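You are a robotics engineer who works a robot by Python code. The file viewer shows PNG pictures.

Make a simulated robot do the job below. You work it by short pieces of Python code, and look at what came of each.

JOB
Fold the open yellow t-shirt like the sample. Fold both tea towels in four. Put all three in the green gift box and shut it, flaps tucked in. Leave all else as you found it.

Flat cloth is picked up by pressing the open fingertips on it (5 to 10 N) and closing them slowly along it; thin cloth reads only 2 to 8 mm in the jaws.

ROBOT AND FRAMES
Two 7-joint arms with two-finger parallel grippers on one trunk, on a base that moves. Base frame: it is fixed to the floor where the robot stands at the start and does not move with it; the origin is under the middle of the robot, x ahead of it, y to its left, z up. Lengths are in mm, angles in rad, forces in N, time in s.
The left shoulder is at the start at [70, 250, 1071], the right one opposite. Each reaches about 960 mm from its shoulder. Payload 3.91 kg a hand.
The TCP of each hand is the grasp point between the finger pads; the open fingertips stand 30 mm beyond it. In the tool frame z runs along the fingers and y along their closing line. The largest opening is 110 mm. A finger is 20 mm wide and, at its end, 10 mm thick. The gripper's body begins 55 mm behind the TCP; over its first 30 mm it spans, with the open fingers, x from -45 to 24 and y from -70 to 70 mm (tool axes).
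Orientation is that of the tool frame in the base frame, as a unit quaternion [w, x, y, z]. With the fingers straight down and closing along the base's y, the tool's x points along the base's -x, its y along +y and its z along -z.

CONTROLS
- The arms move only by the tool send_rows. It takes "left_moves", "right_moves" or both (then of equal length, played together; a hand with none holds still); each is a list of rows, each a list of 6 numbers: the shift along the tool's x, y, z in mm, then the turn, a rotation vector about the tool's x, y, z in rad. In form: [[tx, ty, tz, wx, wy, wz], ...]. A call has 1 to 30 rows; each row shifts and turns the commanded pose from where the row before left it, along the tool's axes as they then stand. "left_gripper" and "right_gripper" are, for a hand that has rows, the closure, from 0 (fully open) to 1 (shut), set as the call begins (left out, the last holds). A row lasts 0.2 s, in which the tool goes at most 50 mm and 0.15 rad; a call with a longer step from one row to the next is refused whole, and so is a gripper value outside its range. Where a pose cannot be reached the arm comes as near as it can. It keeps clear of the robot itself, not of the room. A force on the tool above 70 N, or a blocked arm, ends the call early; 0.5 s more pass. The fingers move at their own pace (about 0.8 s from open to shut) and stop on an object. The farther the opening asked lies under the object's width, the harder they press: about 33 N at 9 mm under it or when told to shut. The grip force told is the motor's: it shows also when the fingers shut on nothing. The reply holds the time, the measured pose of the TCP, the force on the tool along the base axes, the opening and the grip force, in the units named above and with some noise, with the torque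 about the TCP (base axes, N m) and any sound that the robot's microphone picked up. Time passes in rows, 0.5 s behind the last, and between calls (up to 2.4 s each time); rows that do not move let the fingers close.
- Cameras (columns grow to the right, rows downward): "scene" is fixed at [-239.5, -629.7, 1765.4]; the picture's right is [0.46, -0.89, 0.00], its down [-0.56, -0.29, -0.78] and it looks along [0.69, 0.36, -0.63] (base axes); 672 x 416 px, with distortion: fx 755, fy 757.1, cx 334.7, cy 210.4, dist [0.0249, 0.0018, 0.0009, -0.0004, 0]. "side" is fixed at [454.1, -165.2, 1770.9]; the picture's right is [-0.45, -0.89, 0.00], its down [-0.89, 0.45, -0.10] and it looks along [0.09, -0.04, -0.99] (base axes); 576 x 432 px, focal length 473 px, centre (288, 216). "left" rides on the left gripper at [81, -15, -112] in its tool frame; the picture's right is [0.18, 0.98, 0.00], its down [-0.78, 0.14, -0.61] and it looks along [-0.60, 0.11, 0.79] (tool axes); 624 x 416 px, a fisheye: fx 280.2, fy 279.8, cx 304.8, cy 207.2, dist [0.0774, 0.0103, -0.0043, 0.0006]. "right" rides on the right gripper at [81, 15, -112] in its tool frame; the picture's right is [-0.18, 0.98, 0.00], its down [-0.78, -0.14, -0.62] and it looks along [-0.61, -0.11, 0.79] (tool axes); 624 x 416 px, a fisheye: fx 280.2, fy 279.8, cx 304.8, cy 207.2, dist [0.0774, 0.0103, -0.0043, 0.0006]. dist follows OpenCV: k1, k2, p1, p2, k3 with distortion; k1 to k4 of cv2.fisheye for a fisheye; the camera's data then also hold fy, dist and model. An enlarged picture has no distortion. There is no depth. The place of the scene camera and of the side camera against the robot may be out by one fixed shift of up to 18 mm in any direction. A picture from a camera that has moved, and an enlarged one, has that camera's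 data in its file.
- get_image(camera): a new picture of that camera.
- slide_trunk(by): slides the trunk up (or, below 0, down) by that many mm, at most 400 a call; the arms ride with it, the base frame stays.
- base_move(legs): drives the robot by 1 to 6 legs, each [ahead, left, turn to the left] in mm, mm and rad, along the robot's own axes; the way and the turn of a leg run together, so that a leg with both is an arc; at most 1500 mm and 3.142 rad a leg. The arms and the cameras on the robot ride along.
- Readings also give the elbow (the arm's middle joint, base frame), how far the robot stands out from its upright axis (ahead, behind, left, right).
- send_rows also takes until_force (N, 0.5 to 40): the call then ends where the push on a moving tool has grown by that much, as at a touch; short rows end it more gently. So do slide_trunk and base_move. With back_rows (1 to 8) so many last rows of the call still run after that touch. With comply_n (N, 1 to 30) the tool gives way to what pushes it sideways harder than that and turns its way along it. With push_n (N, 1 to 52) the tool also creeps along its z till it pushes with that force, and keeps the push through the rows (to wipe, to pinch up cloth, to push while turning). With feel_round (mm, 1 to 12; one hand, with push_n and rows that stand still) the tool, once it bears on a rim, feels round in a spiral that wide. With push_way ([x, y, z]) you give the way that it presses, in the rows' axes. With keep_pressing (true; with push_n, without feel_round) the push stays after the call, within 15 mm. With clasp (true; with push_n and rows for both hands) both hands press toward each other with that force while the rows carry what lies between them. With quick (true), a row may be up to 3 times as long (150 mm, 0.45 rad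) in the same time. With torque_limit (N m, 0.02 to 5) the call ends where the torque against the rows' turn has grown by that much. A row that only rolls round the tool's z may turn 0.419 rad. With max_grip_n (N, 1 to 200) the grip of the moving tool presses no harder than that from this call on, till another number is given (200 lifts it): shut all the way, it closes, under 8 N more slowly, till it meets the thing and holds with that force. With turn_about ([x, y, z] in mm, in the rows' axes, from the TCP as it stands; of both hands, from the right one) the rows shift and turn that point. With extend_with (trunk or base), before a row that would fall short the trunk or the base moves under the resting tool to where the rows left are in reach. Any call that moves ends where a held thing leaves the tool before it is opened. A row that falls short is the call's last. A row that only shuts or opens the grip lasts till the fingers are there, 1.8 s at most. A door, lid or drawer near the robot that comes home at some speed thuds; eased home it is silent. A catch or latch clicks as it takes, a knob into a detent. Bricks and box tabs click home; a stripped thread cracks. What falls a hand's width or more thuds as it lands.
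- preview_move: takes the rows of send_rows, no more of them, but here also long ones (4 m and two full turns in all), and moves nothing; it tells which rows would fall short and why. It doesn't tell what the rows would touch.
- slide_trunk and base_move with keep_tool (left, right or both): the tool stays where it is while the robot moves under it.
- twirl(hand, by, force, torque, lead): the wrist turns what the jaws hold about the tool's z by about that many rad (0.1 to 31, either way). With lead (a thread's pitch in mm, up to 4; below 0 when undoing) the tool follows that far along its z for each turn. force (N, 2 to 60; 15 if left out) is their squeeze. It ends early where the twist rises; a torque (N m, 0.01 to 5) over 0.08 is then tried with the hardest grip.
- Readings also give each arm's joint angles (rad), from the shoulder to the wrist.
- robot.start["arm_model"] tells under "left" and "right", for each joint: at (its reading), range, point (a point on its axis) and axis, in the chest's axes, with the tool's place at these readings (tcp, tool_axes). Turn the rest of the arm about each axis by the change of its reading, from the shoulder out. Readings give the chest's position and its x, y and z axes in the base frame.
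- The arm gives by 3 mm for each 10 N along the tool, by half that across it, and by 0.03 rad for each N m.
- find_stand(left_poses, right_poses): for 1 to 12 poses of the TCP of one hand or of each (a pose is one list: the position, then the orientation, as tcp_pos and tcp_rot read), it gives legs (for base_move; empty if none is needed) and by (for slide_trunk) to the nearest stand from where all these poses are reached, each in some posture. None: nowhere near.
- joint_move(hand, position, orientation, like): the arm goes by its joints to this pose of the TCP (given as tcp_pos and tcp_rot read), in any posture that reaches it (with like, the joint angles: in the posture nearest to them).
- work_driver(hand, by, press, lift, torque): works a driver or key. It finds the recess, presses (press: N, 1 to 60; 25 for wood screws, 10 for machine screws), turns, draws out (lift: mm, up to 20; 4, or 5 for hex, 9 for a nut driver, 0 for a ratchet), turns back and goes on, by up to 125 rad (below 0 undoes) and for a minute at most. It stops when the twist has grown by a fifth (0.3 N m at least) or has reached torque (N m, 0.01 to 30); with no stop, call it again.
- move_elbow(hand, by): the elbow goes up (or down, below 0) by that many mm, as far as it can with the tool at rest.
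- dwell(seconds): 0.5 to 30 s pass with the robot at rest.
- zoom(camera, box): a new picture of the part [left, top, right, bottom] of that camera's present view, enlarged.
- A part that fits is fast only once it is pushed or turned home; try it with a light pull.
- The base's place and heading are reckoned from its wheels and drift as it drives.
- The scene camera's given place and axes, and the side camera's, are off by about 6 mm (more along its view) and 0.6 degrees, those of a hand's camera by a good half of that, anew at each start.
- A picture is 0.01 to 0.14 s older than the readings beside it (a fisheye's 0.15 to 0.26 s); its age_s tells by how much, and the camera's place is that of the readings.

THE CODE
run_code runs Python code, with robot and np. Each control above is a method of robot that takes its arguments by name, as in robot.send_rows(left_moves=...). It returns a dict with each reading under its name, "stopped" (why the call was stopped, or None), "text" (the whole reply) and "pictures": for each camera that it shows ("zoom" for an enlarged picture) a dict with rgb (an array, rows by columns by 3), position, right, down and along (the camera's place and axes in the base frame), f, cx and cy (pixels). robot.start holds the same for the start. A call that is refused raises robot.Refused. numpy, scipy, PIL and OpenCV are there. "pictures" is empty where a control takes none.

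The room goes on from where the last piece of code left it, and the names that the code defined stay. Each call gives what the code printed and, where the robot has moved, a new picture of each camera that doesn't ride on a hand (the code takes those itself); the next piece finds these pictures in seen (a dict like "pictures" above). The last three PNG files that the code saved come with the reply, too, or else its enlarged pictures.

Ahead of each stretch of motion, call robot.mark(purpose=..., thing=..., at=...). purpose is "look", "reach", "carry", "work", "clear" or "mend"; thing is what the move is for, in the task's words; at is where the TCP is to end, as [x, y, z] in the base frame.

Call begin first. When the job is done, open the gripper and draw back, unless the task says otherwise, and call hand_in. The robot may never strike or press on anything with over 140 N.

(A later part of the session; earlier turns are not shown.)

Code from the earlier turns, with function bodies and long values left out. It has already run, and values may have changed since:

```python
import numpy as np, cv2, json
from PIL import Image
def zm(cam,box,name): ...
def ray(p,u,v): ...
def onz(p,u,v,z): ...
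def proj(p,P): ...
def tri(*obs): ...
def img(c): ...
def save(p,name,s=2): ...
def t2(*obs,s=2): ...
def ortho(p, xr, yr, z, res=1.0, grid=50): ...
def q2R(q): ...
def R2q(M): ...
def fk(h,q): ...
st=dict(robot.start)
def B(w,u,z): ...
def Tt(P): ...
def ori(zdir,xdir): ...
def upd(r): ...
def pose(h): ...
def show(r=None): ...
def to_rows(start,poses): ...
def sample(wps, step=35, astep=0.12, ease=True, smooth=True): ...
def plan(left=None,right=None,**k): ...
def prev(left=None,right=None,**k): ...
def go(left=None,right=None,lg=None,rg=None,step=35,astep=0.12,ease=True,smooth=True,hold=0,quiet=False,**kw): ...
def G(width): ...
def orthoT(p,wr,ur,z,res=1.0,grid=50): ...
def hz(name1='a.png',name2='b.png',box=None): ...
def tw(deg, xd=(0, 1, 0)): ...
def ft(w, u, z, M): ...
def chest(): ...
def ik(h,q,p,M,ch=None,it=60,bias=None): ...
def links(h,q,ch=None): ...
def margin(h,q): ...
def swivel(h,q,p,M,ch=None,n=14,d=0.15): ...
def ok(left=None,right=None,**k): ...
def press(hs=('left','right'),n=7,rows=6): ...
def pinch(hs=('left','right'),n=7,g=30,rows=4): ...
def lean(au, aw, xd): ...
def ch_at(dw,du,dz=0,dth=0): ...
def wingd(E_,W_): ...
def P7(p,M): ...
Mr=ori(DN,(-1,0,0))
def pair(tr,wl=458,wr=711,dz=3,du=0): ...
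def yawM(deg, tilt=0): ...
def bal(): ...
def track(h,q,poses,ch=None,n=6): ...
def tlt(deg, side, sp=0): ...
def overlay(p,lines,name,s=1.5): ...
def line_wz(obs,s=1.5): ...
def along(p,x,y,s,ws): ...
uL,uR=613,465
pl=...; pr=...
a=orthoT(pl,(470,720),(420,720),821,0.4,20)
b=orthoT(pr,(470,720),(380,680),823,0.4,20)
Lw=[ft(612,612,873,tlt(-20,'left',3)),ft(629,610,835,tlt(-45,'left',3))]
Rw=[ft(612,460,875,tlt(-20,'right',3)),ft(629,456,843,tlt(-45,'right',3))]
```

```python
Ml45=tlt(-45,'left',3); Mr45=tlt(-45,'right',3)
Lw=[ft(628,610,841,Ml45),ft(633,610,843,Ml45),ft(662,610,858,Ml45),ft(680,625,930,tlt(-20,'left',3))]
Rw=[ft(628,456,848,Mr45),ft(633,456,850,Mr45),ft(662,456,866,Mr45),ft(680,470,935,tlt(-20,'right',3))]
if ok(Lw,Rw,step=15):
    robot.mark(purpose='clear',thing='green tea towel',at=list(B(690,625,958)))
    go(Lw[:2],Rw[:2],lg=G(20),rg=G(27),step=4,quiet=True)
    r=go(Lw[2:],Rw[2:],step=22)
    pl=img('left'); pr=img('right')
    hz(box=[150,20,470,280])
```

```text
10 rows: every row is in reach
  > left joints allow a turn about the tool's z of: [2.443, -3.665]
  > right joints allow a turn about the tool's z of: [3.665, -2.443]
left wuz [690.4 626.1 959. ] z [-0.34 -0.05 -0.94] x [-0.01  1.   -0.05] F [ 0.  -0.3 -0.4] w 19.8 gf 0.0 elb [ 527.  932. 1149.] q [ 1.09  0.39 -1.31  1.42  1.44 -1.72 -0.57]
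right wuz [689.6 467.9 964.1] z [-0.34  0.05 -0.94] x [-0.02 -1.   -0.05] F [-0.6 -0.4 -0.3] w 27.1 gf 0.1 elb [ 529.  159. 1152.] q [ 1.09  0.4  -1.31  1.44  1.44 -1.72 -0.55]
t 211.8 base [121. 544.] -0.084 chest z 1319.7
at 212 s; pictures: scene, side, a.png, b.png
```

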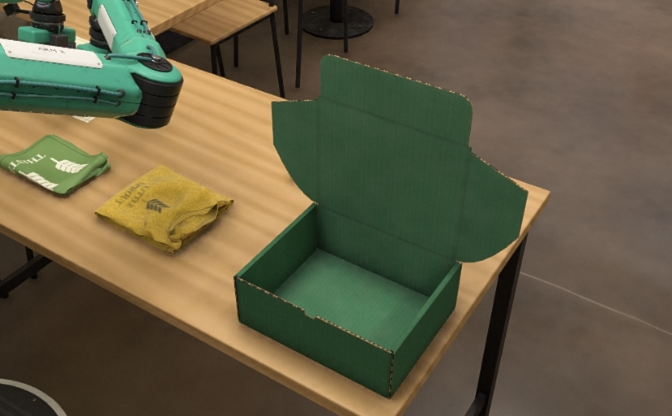

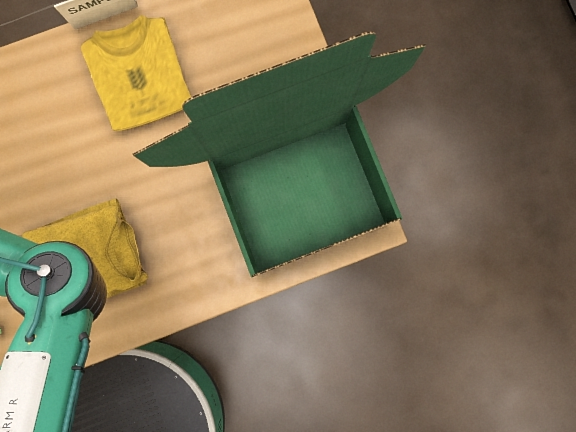

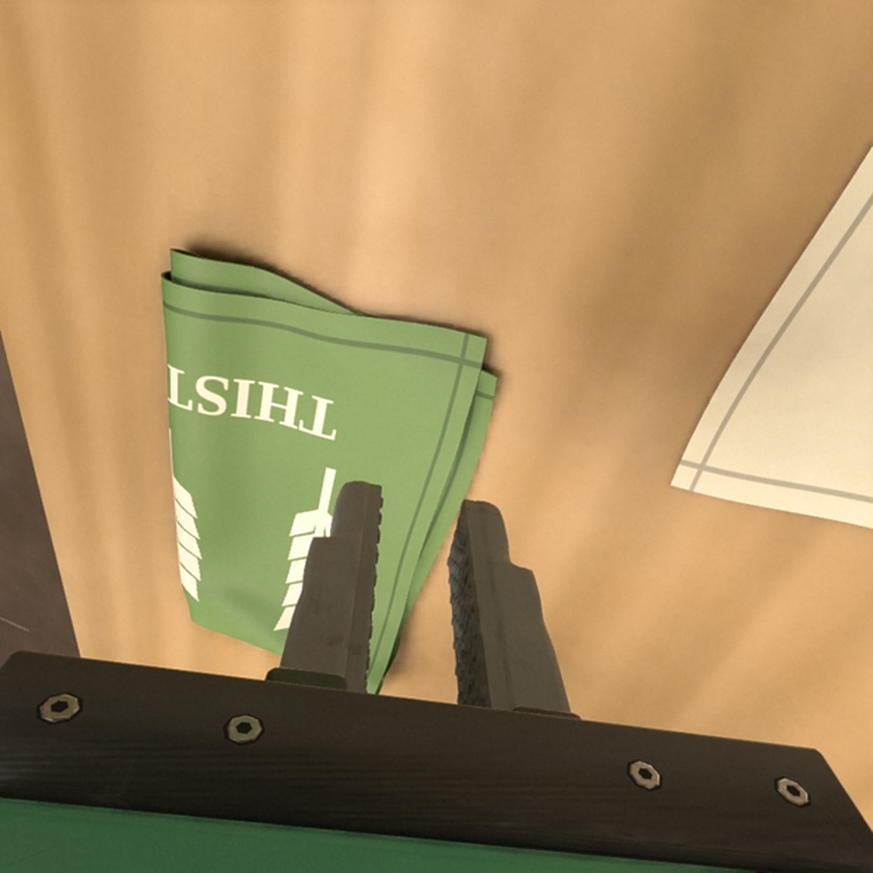

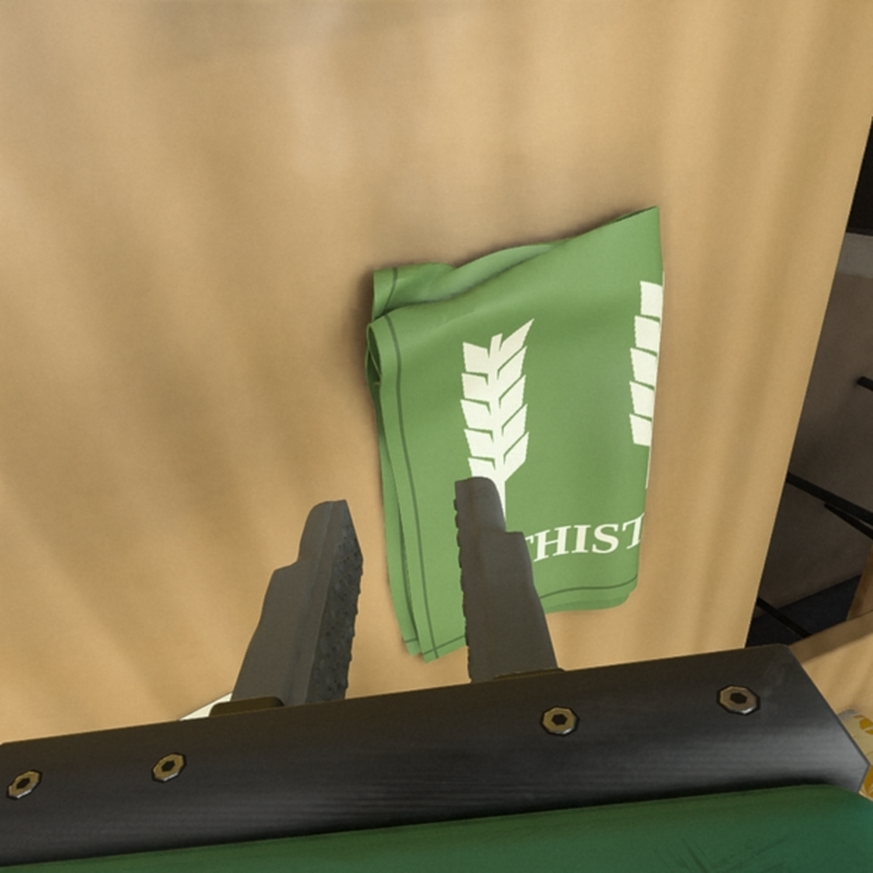

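```python
a=orthoT(pl,(400,1100),(400,1100),819,0.8,50); b=orthoT(pr,(470,720),(380,680),826,0.4,20)
save(a,'a.png',1.2) if not isinstance(a,Image.Image) else a.save('a.png')
save(b,'b.png',1.2) if not isinstance(b,Image.Image) else b.save('b.png')
pc=img('scene'); c=orthoT(pc,(400,1100),(400,1100),819,0.8,50)
save(c,'c.png',1.2) if not isinstance(c,Image.Image) else c.save('c.png')
```

```text
at 212 s; pictures: a.png, b.png, c.png
```

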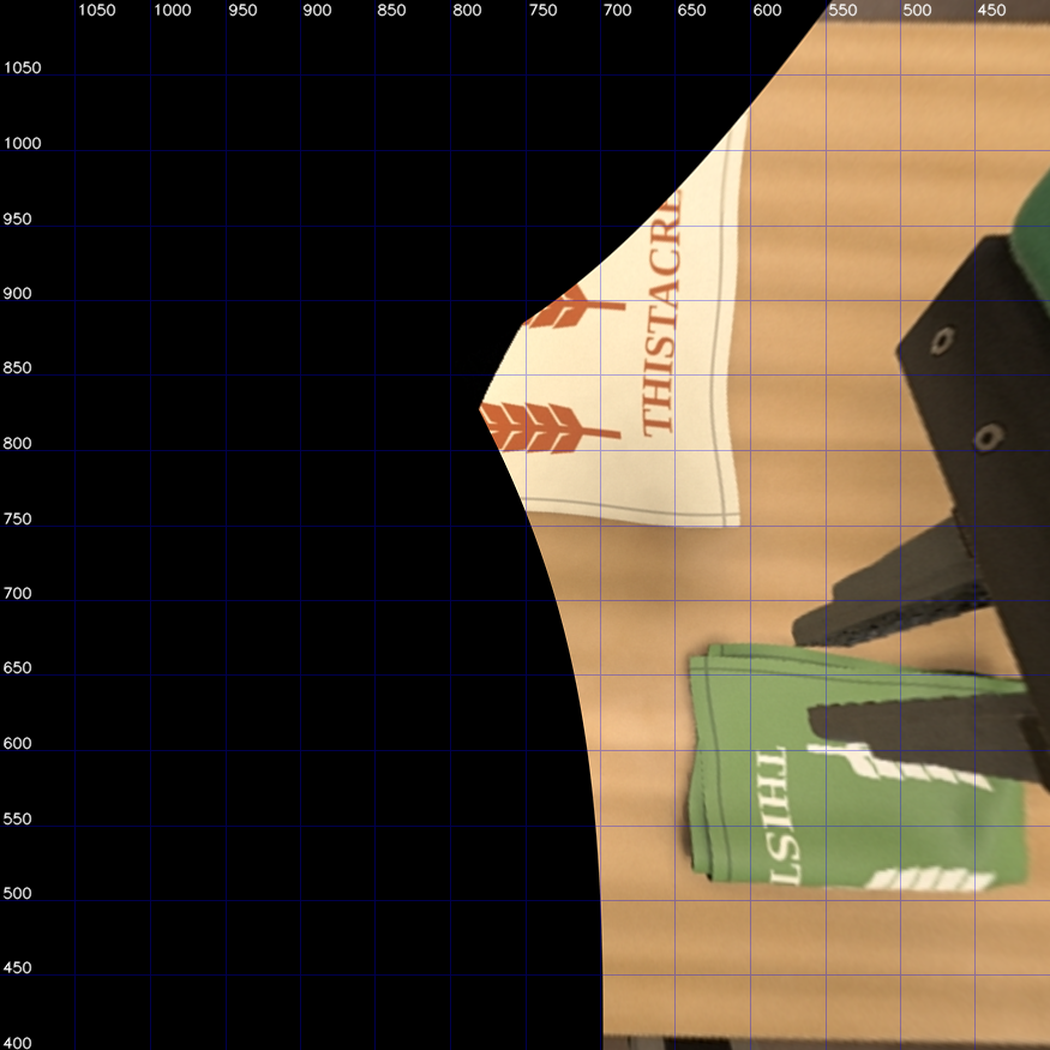

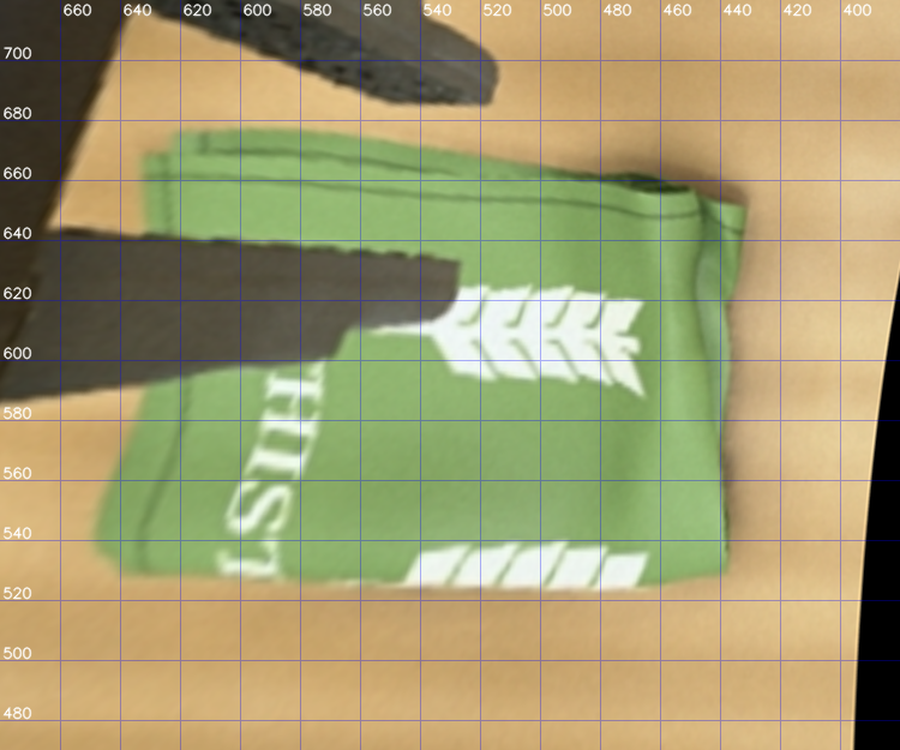

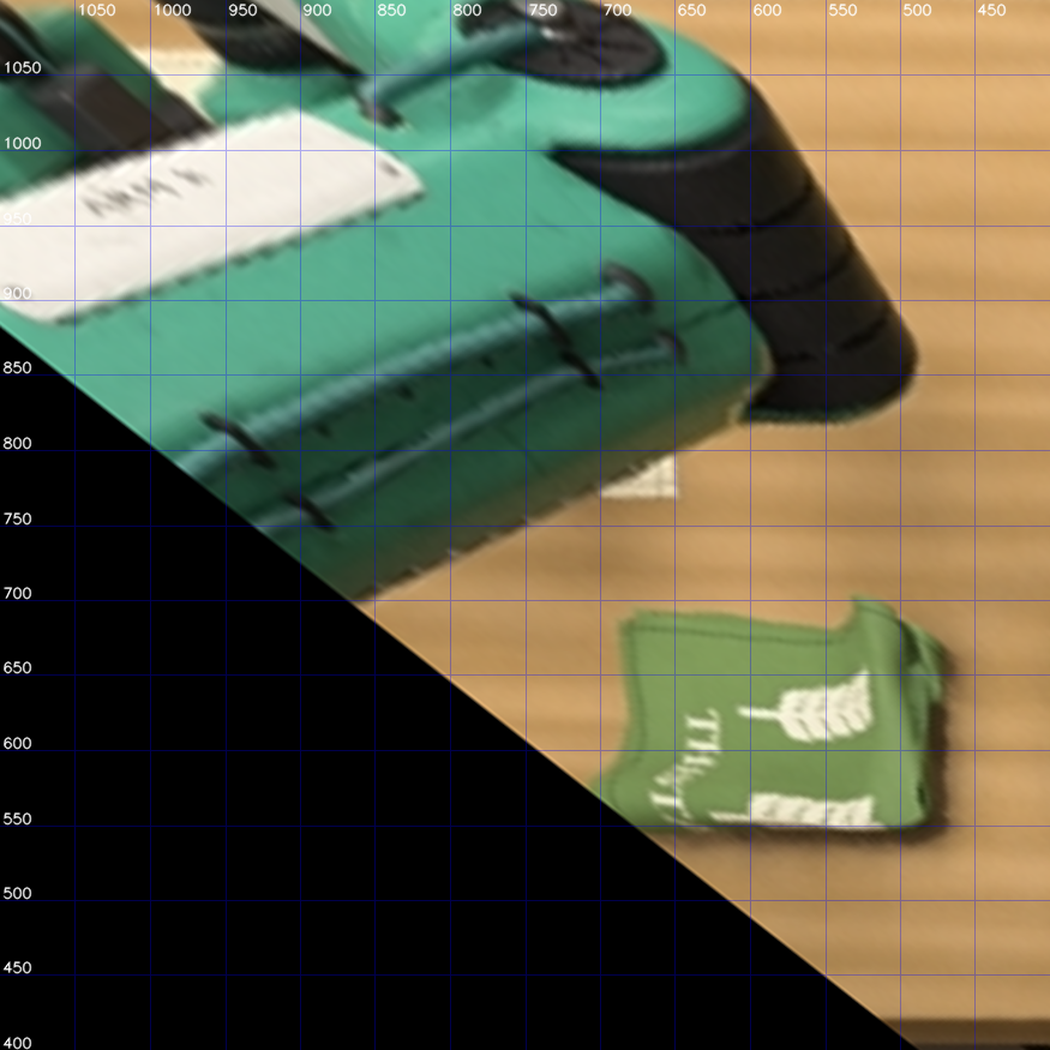

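```python
Image.fromarray(np.vstack([np.array(Image.fromarray(pl['rgb']).resize((1248,832),Image.LANCZOS)),np.array(Image.fromarray(pr['rgb']).resize((1248,832),Image.LANCZOS))])).save('a.png')
def tu(deg,xd=(-1,0,0)):
    a=np.radians(deg); return ori((0,np.sin(a),-np.cos(a)),xd)
c1=ch_at(169,96)
qL=track('left',np.array(st['left_joint angles']),[ft(1021,817,900,Mr),ft(1021,817,819,Mr),ft(1021,817,1045,Mr)],c1)
qR=track('right',np.array(st['right_joint angles']),[ft(774,817,900,Mr),ft(774,817,819,Mr),ft(774,817,1045,Mr)],c1)
for bw in (-11,-80):
    print('base',bw)
    c2=ch_at(bw-121,740-544)
    track('left',qL,[ft(650,950,1045,Mr),ft(650,900,960,tu(20)),ft(650,800,870,tu(40)),ft(650,690,835,tu(45))],c2)
    track('right',qR,[ft(403,950,1045,Mr),ft(403,900,960,tu(20)),ft(403,800,870,tu(40)),ft(403,690,835,tu(45))],c2)
```

```text
left [1021.  817.  930.] q [ 1.12  0.34 -1.23  1.01  1.12 -1.49  0.61] m 0.52 E [ 709. 1012. 1158.] W [1021.  817. 1120.] e 0.0
left [1021.  817.  849.] q [ 1.05  0.27 -1.26  0.83  1.09 -1.35  0.53] m 0.66 E [ 703.  983. 1129.] W [1021.  817. 1039.] e 0.0
left [1021.  817. 1075.] q [ 1.28  0.39 -1.17  1.16  1.2  -1.72  0.68] m 0.29 E [ 723. 1033. 1218.] W [1021.  817. 1265.] e 0.0
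right [774. 817. 930.] q [ 0.97 -0.1  -1.38  1.37  0.93 -1.66  1.39] m 0.3 E [ 691.  457. 1098.] W [ 774.  817. 1120.] e 0.0
right [774. 817. 849.] q [ 0.89 -0.12 -1.45  1.23  0.86 -1.52  1.33] m 0.28 E [ 671.  463. 1072.] W [ 774.  817. 1039.] e 0.0
right [ 774.  817. 1075.] q [ 1.12 -0.13 -1.23  1.5   1.07 -1.9   1.47] m 0.11 E [ 722.  467. 1155.] W [ 774.  817. 1265.] e 0.0
base -11
left [ 650.  950. 1075.] q [ 1.2   0.58 -1.14  1.49  1.24 -1.76  0.81] m 0.25 E [ 384. 1200. 1203.] W [ 650.  950. 1265.] e 0.0
left [650. 890. 988.] q [ 1.2   0.35 -1.37  1.32  1.   -1.83  0.92] m 0.18 E [ 418. 1113. 1182.] W [ 650.  825. 1167.] e 0.0
left [650. 781. 893.] q [ 1.14 -0.13 -1.6   0.72  0.83 -1.83  0.91] m 0.17 E [ 418.  924. 1153.] W [ 650.  659. 1038.] e 0.0
left [650. 669. 856.] q [ 1.09 -0.54 -1.81  0.13  0.91 -1.73  0.8 ] m -0.14 E [ 355.  773. 1163.] W [ 621.  559. 1018.] e 0.18
right [ 403.  950. 1075.] q [ 1.08 -0.22 -1.27  1.58  1.05 -1.94  1.63] m 0.07 E [ 405.  601. 1142.] W [ 403.  950. 1265.] e 0.0
right [403. 890. 988.] q [ 0.85  0.11 -1.27  1.84  0.91 -1.55  1.51] m 0.46 E [ 366.  472. 1059.] W [ 403.  825. 1167.] e 0.0
right [403. 781. 893.] q [ 0.57  0.51 -1.2   1.93  0.98 -1.01  1.15] m 0.58 E [ 263.  316. 1022.] W [ 403.  659. 1039.] e 0.0
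right [403. 669. 856.] q [ 0.48  0.78 -1.15  1.92  1.27 -0.78  0.79] m 0.59 E [ 208.  227. 1059.] W [403. 534. 991.] e 0.0
base -80
left [ 650.  950. 1075.] q [ 1.27  0.45 -1.16  1.18  1.21 -1.72  0.64] m 0.29 E [ 344. 1154. 1219.] W [ 650.  950. 1265.] e 0.0
left [650. 890. 988.] q [ 1.25  0.22 -1.38  0.99  0.99 -1.74  0.74] m 0.27 E [ 367. 1062. 1199.] W [ 650.  825. 1167.] e 0.0
left [650. 781. 893.] q [ 1.17 -0.37 -1.6   0.15  0.8  -1.63  0.64] m 0.03 E [ 329.  833. 1176.] W [ 634.  667. 1046.] e 0.088
left [650. 669. 856.] q [ 1.15 -0.49 -1.8   0.15  0.9  -1.73  0.75] m -0.09 E [ 304.  789. 1177.] W [ 583.  584. 1044.] e 0.351
right [ 403.  950. 1075.] q [ 1.14 -0.21 -1.24  1.4   1.06 -1.88  1.46] m 0.13 E [ 348.  598. 1163.] W [ 403.  950. 1265.] e 0.0
right [403. 890. 988.] q [ 0.89  0.09 -1.21  1.67  0.97 -1.51  1.36] m 0.49 E [ 310.  478. 1075.] W [ 403.  825. 1167.] e 0.0
right [403. 781. 893.] q [ 0.61  0.44 -1.1   1.76  1.1  -1.05  0.98] m 0.76 E [ 213.  341. 1022.] W [ 403.  659. 1039.] e 0.0
right [403. 669. 856.] q [ 0.49  0.67 -1.01  1.74  1.37 -0.92  0.64] m 0.77 E [ 158.  261. 1039.] W [403. 534. 991.] e 0.0
at 212 s; pictures: a.png
```

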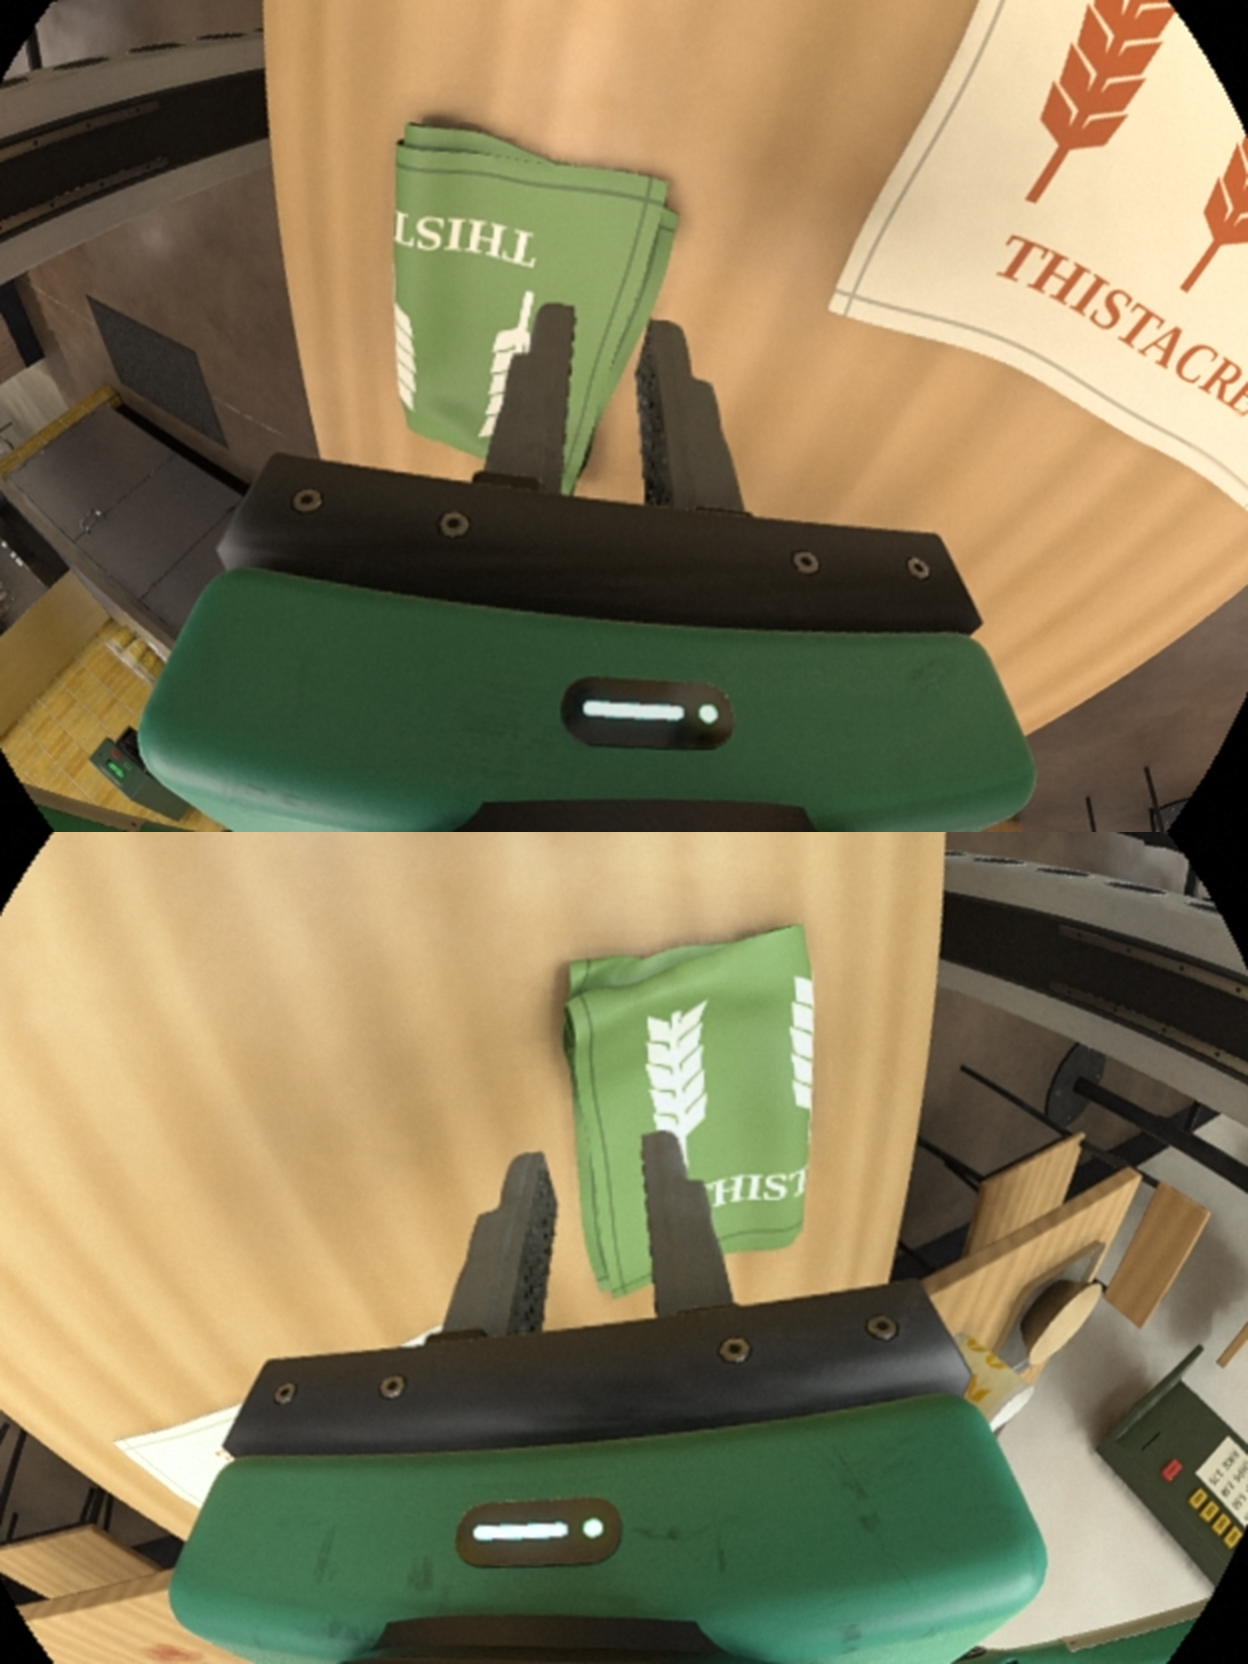

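```python
for a,b in(((160,102),(1050,153)),((172,165),(1062,94))):
    X,e=t2((pl,*a),(pr,*b)); print(Tt(X).round(),e)
for bw,bu in ((100,690),(60,670)):
    print('base',bw,bu)
    c2=ch_at(bw-121,bu-544)
    track('left',qL,[ft(650,920,1045,Mr),ft(650,880,960,tu(20)),ft(650,780,870,tu(40)),ft(650,685,835,tu(45))],c2)
    track('right',qR,[ft(403,920,1045,Mr),ft(403,880,960,tu(20)),ft(403,780,870,tu(40)),ft(403,685,835,tu(45))],c2)
```

```text
[ 44. 580. 681.] [0.7, 0.7]
[ 53. 507. 688.] [1.6, 1.6]
base 100 690
left [ 650.  920. 1075.] q [ 1.1   0.78 -1.1   1.9   1.29 -1.78  1.  ] m 0.22 E [ 438. 1215. 1192.] W [ 650.  920. 1265.] e 0.0
left [650. 870. 988.] q [ 1.09  0.55 -1.35  1.76  1.02 -1.93  1.13] m 0.08 E [ 485. 1137. 1161.] W [ 650.  805. 1167.] e 0.0
left [650. 761. 893.] q [ 1.05  0.12 -1.59  1.32  0.85 -2.03  1.21] m -0.03 E [ 518.  975. 1120.] W [ 650.  639. 1038.] e 0.0
left [650. 664. 856.] q [ 1.01 -0.2  -1.66  0.88  0.81 -1.99  1.16] m 0.02 E [ 499.  845. 1112.] W [650. 529. 991.] e 0.0
right [ 403.  920. 1075.] q [ 0.99 -0.32 -1.36  1.73  1.03 -2.01  1.87] m -0.0 E [ 487.  591. 1118.] W [ 403.  920. 1265.] e 0.0
right [403. 870. 988.] q [ 0.81  0.01 -1.43  1.99  0.8  -1.6   1.78] m 0.41 E [ 464.  460. 1045.] W [ 403.  805. 1167.] e 0.0
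right [403. 761. 893.] q [ 0.58  0.5  -1.46  2.12  0.67 -0.97  1.51] m 0.39 E [ 373.  270. 1020.] W [ 403.  639. 1039.] e 0.0
right [403. 664. 856.] q [ 0.55  0.79 -1.5   2.13  0.81 -0.63  1.29] m 0.39 E [ 331.  175. 1069.] W [403. 529. 991.] e 0.0
base 60 670
left [ 650.  920. 1075.] q [ 1.13  0.77 -1.11  1.76  1.28 -1.77  0.89] m 0.24 E [ 405. 1190. 1198.] W [ 650.  920. 1265.] e 0.0
left [650. 870. 988.] q [ 1.12  0.55 -1.34  1.64  1.01 -1.88  1.02] m 0.12 E [ 450. 1116. 1170.] W [ 650.  805. 1167.] e 0.0
left [650. 761. 893.] q [ 1.08  0.13 -1.58  1.21  0.83 -1.98  1.11] m 0.03 E [ 483.  956. 1130.] W [ 650.  639. 1038.] e 0.0
left [650. 664. 856.] q [ 1.04 -0.21 -1.64  0.76  0.78 -1.92  1.05] m 0.08 E [ 464.  822. 1121.] W [650. 529. 991.] e 0.0
right [ 403.  920. 1075.] q [ 1.03 -0.34 -1.33  1.6   1.03 -1.96  1.77] m 0.05 E [ 454.  577. 1134.] W [ 403.  920. 1265.] e 0.0
right [403. 870. 988.] q [ 0.83 -0.02 -1.39  1.87  0.83 -1.57  1.69] m 0.38 E [ 431.  453. 1054.] W [ 403.  805. 1167.] e 0.0
right [403. 761. 893.] q [ 0.59  0.44 -1.38  2.02  0.76 -0.99  1.42] m 0.49 E [ 344.  274. 1014.] W [ 403.  639. 1039.] e 0.0
right [403. 664. 856.] q [ 0.54  0.71 -1.4   2.04  0.93 -0.7   1.18] m 0.47 E [ 301.  179. 1051.] W [403. 529. 991.] e 0.0
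at 212 s; pictures: none, as the robot has not moved
```

```python
robot.mark(purpose='reach',thing='white tea towel, middle line',at=list(B(1018,817,850)))
r=upd(robot.base_move(legs=[[169,95,-0.01]])); show(r)
pl=img('left'); pr=img('right')
a=orthoT(pl,(650,1100),(550,1100),819,0.6,50); save(a,'a.png',1.1) if not isinstance(a,Image.Image) else a.save('a.png')
Lw=[ft(1012,817,925,Mr)]; Rw=[ft(778,817,925,Mr)]
ok(Lw,Rw,step=40,astep=0.14)
```

```text
left wuz [855.8 714.  959.4] z [-0.34 -0.05 -0.94] x [-0.    1.   -0.05] F [0.1 0.2 0. ] w 19.8 gf 0.0 elb [ 695. 1020. 1149.] q [ 1.09  0.39 -1.31  1.42  1.44 -1.72 -0.57]
right wuz [853.6 555.7 964. ] z [-0.34  0.06 -0.94] x [-0.03 -1.   -0.05] F [ 0.4 -0.3  0.2] w 27.1 gf 0.0 elb [ 692.  248. 1152.] q [ 1.09  0.4  -1.31  1.44  1.44 -1.72 -0.55]
t 214.1 base [288. 641.] -0.095 chest z 1319.8
13 rows: every row is in reach
at 214 s; pictures: scene, side, a.png
```

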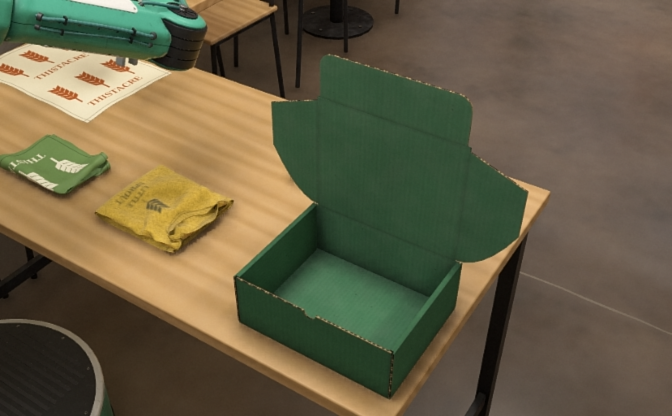

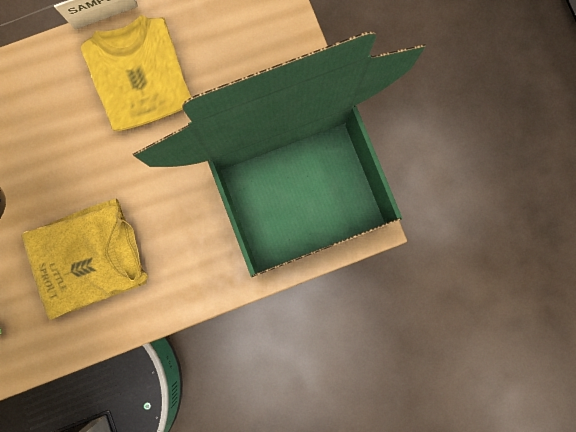

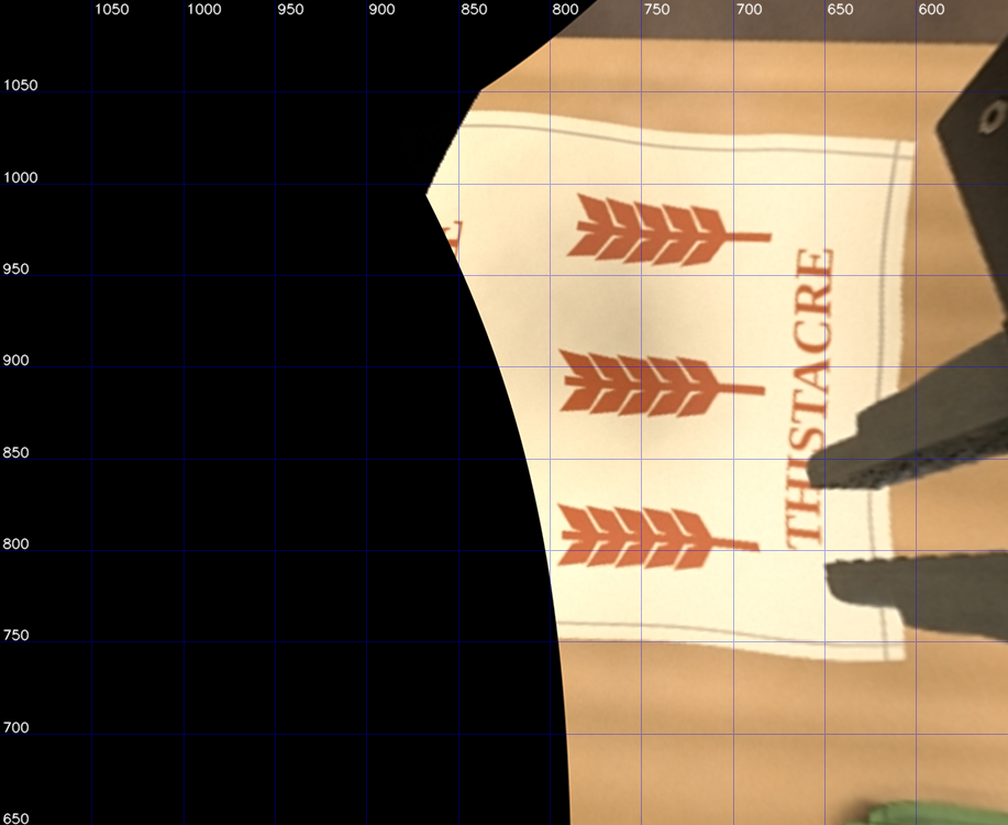

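```python
Lw=[ft(1020,815,910,Mr)]; Rw=[ft(768,815,910,Mr)]
if ok(Lw,Rw,step=40,astep=0.14):
    go(Lw,Rw,lg=G(38),rg=G(38),step=40,astep=0.14)
    pl=img('left'); pr=img('right')
    a=orthoT(pl,(700,1100),(560,1080),819,0.5,50); save(a,'a.png',1.0) if not isinstance(a,Image.Image) else a.save('a.png')
    a=orthoT(pr,(700,1100),(560,1080),819,0.5,50); save(a,'b.png',1.0) if not isinstance(a,Image.Image) else a.save('b.png')
    Image.fromarray(np.vstack([np.array(Image.fromarray(pl['rgb']).resize((1248,832),Image.LANCZOS)),np.array(Image.fromarray(pr['rgb']).resize((1248,832),Image.LANCZOS))])).save('c.png')
```

```text
13 rows: every row is in reach
  > left joints allow a turn about the tool's z of: [3.665, -2.443]
  > right joints allow a turn about the tool's z of: [1.745, -4.538]
left wuz [1020.2  815.1  939.7] z [-0. -0. -1.] x [-1. -0.  0.] F [ 0.2  0.1 -0.3] w 37.8 gf 0.0 elb [ 704. 1012. 1161.] q [ 1.12  0.36 -1.2   1.04  1.11 -1.52  0.62]
right wuz [767.6 815.9 939.2] z [-0.  0. -1.] x [-1. -0.  0.] F [ 0.1 -0.2  0.1] w 38.2 gf 0.1 elb [ 682.  455. 1097.] q [ 0.96 -0.12 -1.36  1.38  0.92 -1.7   1.39]
t 217.7 base [288. 641.] -0.095 chest z 1319.8
at 218 s; pictures: scene, side, a.png, b.png, c.png
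```

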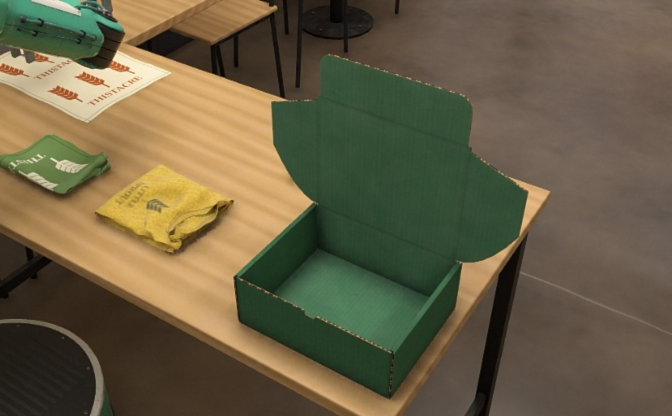

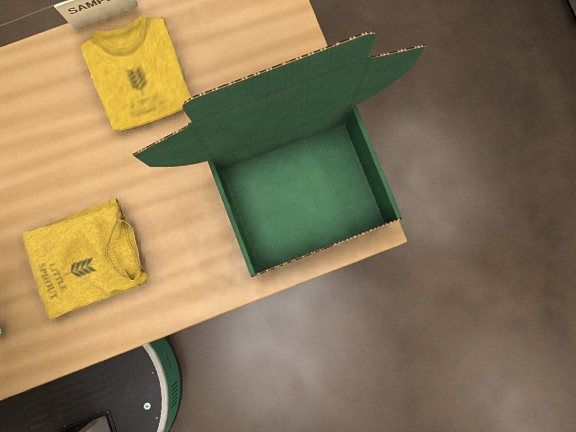

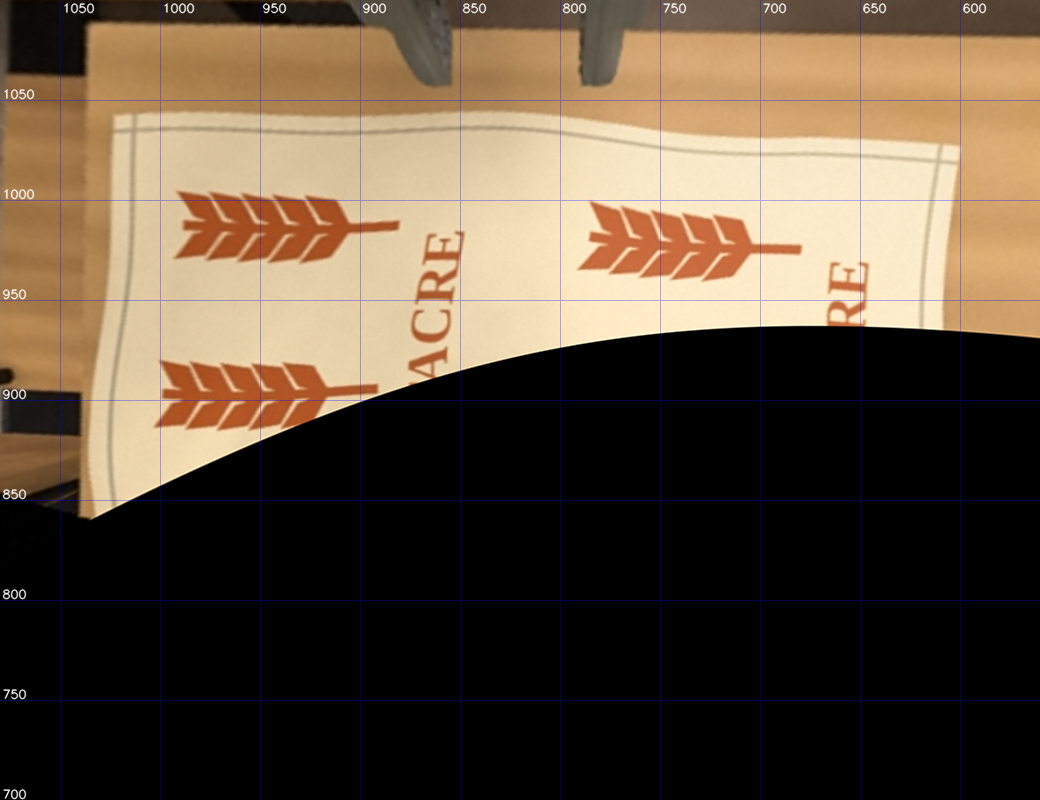

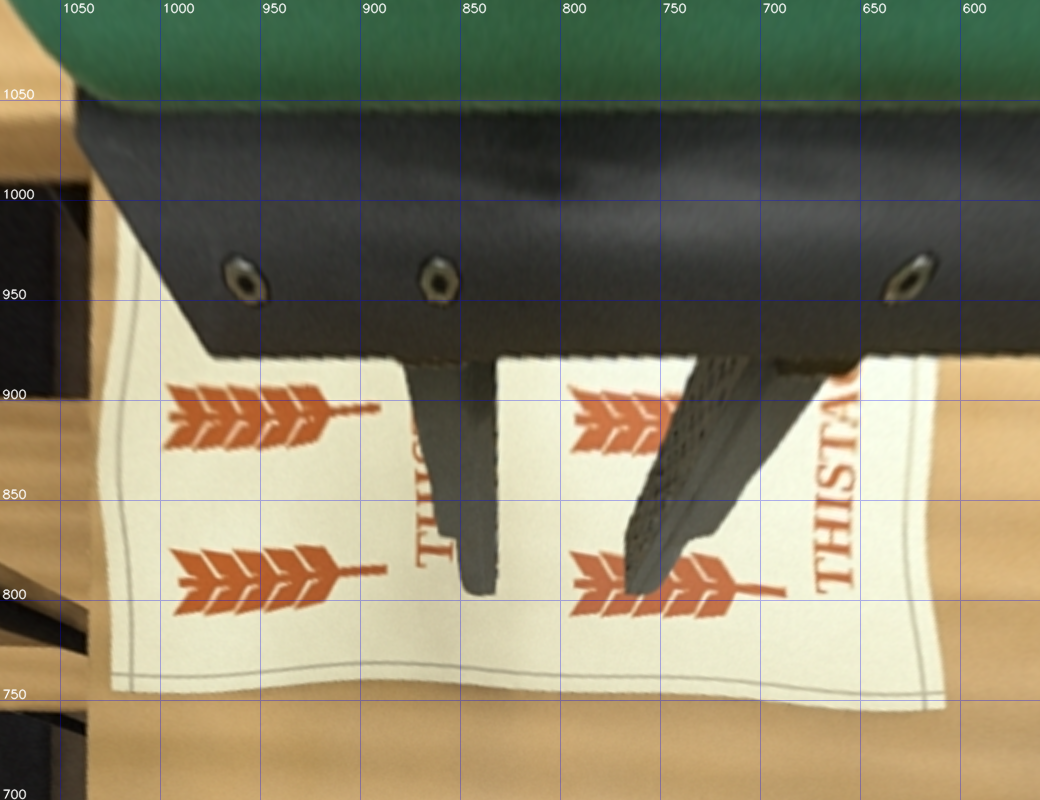

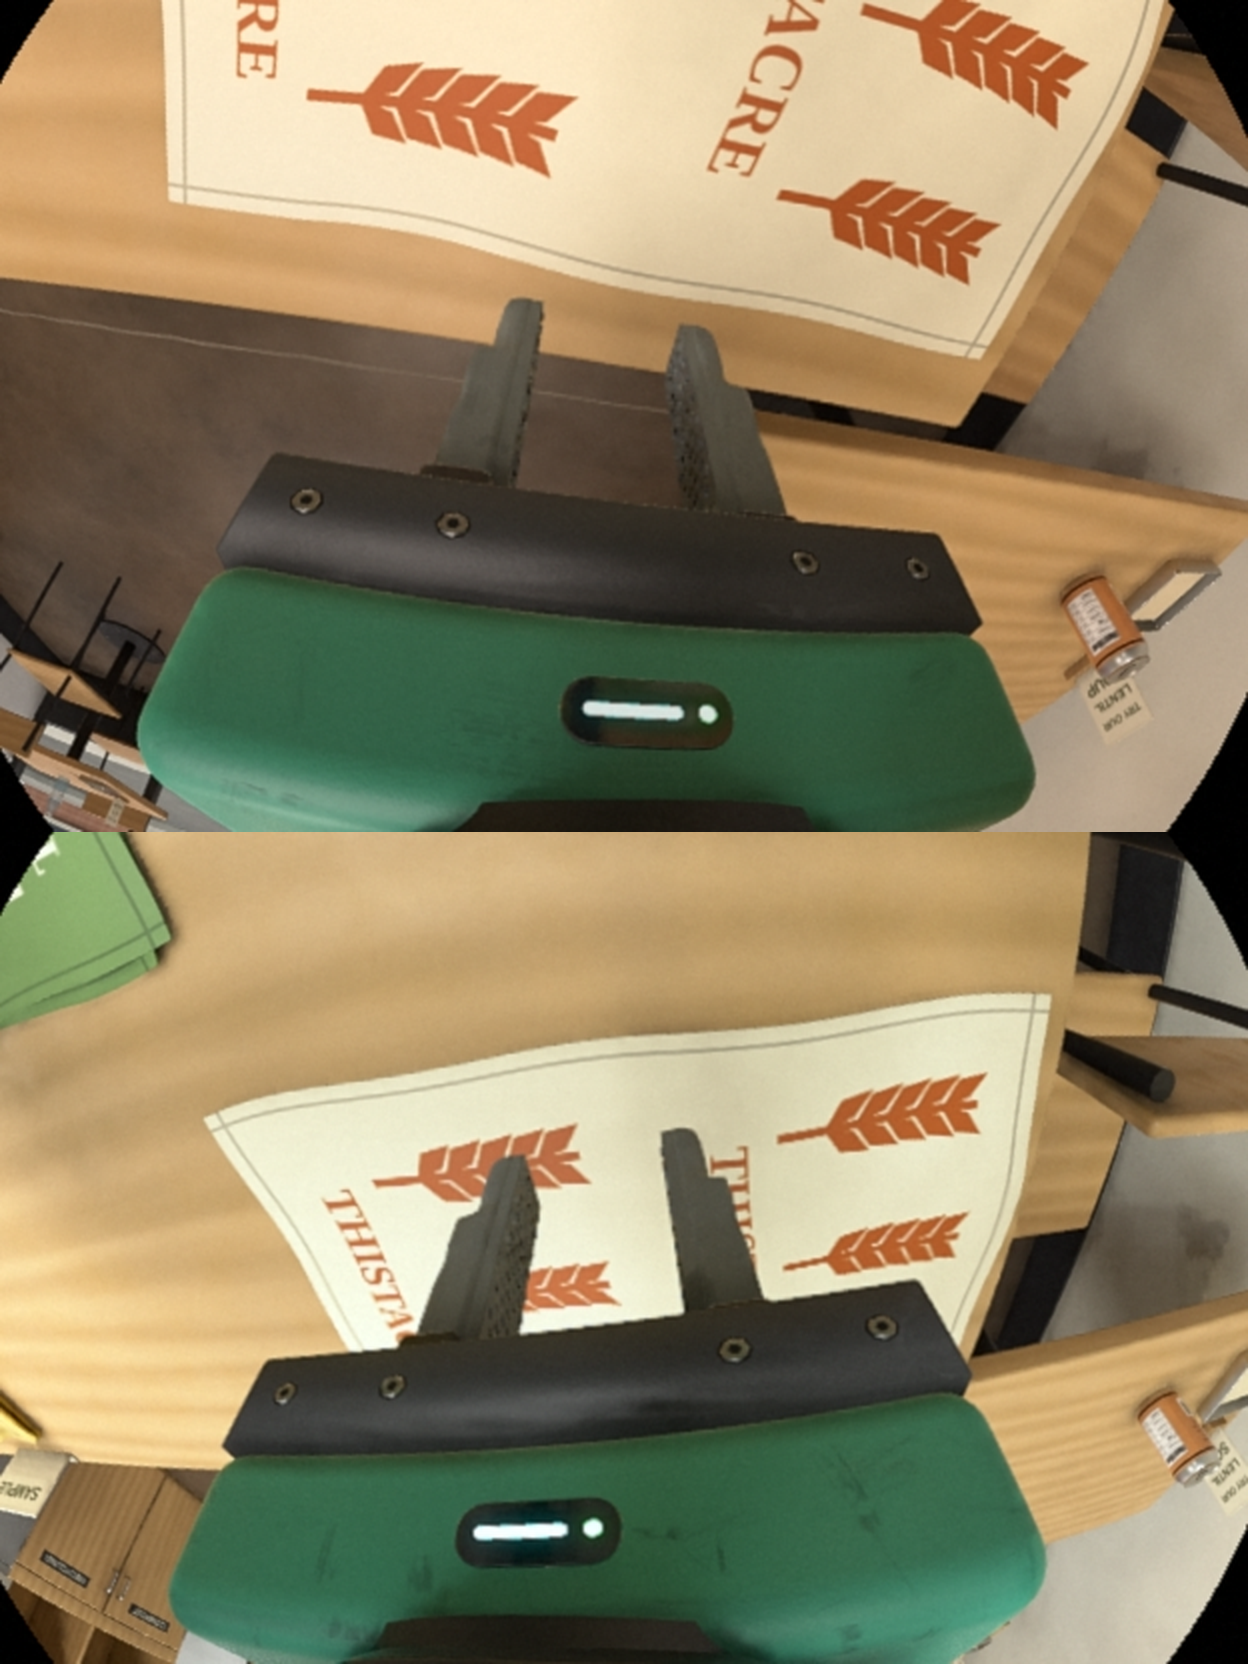

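```python
Lw=[((1027,812,853),Mr)]; Rw=[((770,816,850),Mr)]
go(Lw,Rw,step=25,quiet=True)
press(n=7,rows=4)
pinch(n=7,g=20,rows=6)
hz()
```

```text
> left_mean force: [-0.78, -0.04, 4.02]
  > right_mean force: [0.61, -0.95, 4.35]
  > left joints allow a turn about the tool's z of: [3.491, -2.618]
  > right joints allow a turn about the tool's z of: [1.92, -4.363]
left wuz [1027.   812.2  850.1] z [ 0.  0. -1.] x [-1.    0.01 -0.  ] F [-2.7 -0.5  8. ] w 37.8 gf 0.1 elb [ 702.  971. 1133.] q [ 1.05  0.26 -1.24  0.79  1.08 -1.35  0.5 ]
right wuz [770.6 815.1 847.9] z [ 0.01 -0.01 -1.  ] x [-1.    0.   -0.01] F [ 0.5 -0.4  6.4] w 38.2 gf 0.1 elb [ 660.  462. 1071.] q [ 0.88 -0.14 -1.44  1.22  0.84 -1.52  1.32]
t 220.7 base [288. 641.] -0.095 chest z 1320.2
  > left_mean force: [-3.0, 0.23, 6.98]
  > right_mean force: [2.47, -1.2, 6.94]
  > left joints allow a turn about the tool's z of: [3.491, -2.618]
  > right joints allow a turn about the tool's z of: [1.92, -4.363]
left wuz [1027.1  812.2  850.2] z [-0. -0. -1.] x [-1.    0.01  0.  ] F [-2.6 -0.   5.8] w 2.5 gf 19.7 elb [ 702.  970. 1133.] q [ 1.06  0.26 -1.24  0.79  1.09 -1.35  0.5 ]
right wuz [771.6 815.5 848. ] z [ 0.01 -0.01 -1.  ] x [-1.   -0.   -0.01] F [ 2.1 -1.2  8.9] w 2.2 gf 20.2 elb [ 660.  462. 1070.] q [ 0.88 -0.14 -1.44  1.21  0.84 -1.52  1.32]
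t 223.9 base [288. 641.] -0.095 chest z 1320.1
at 224 s; pictures: scene, side, a.png, b.png
```

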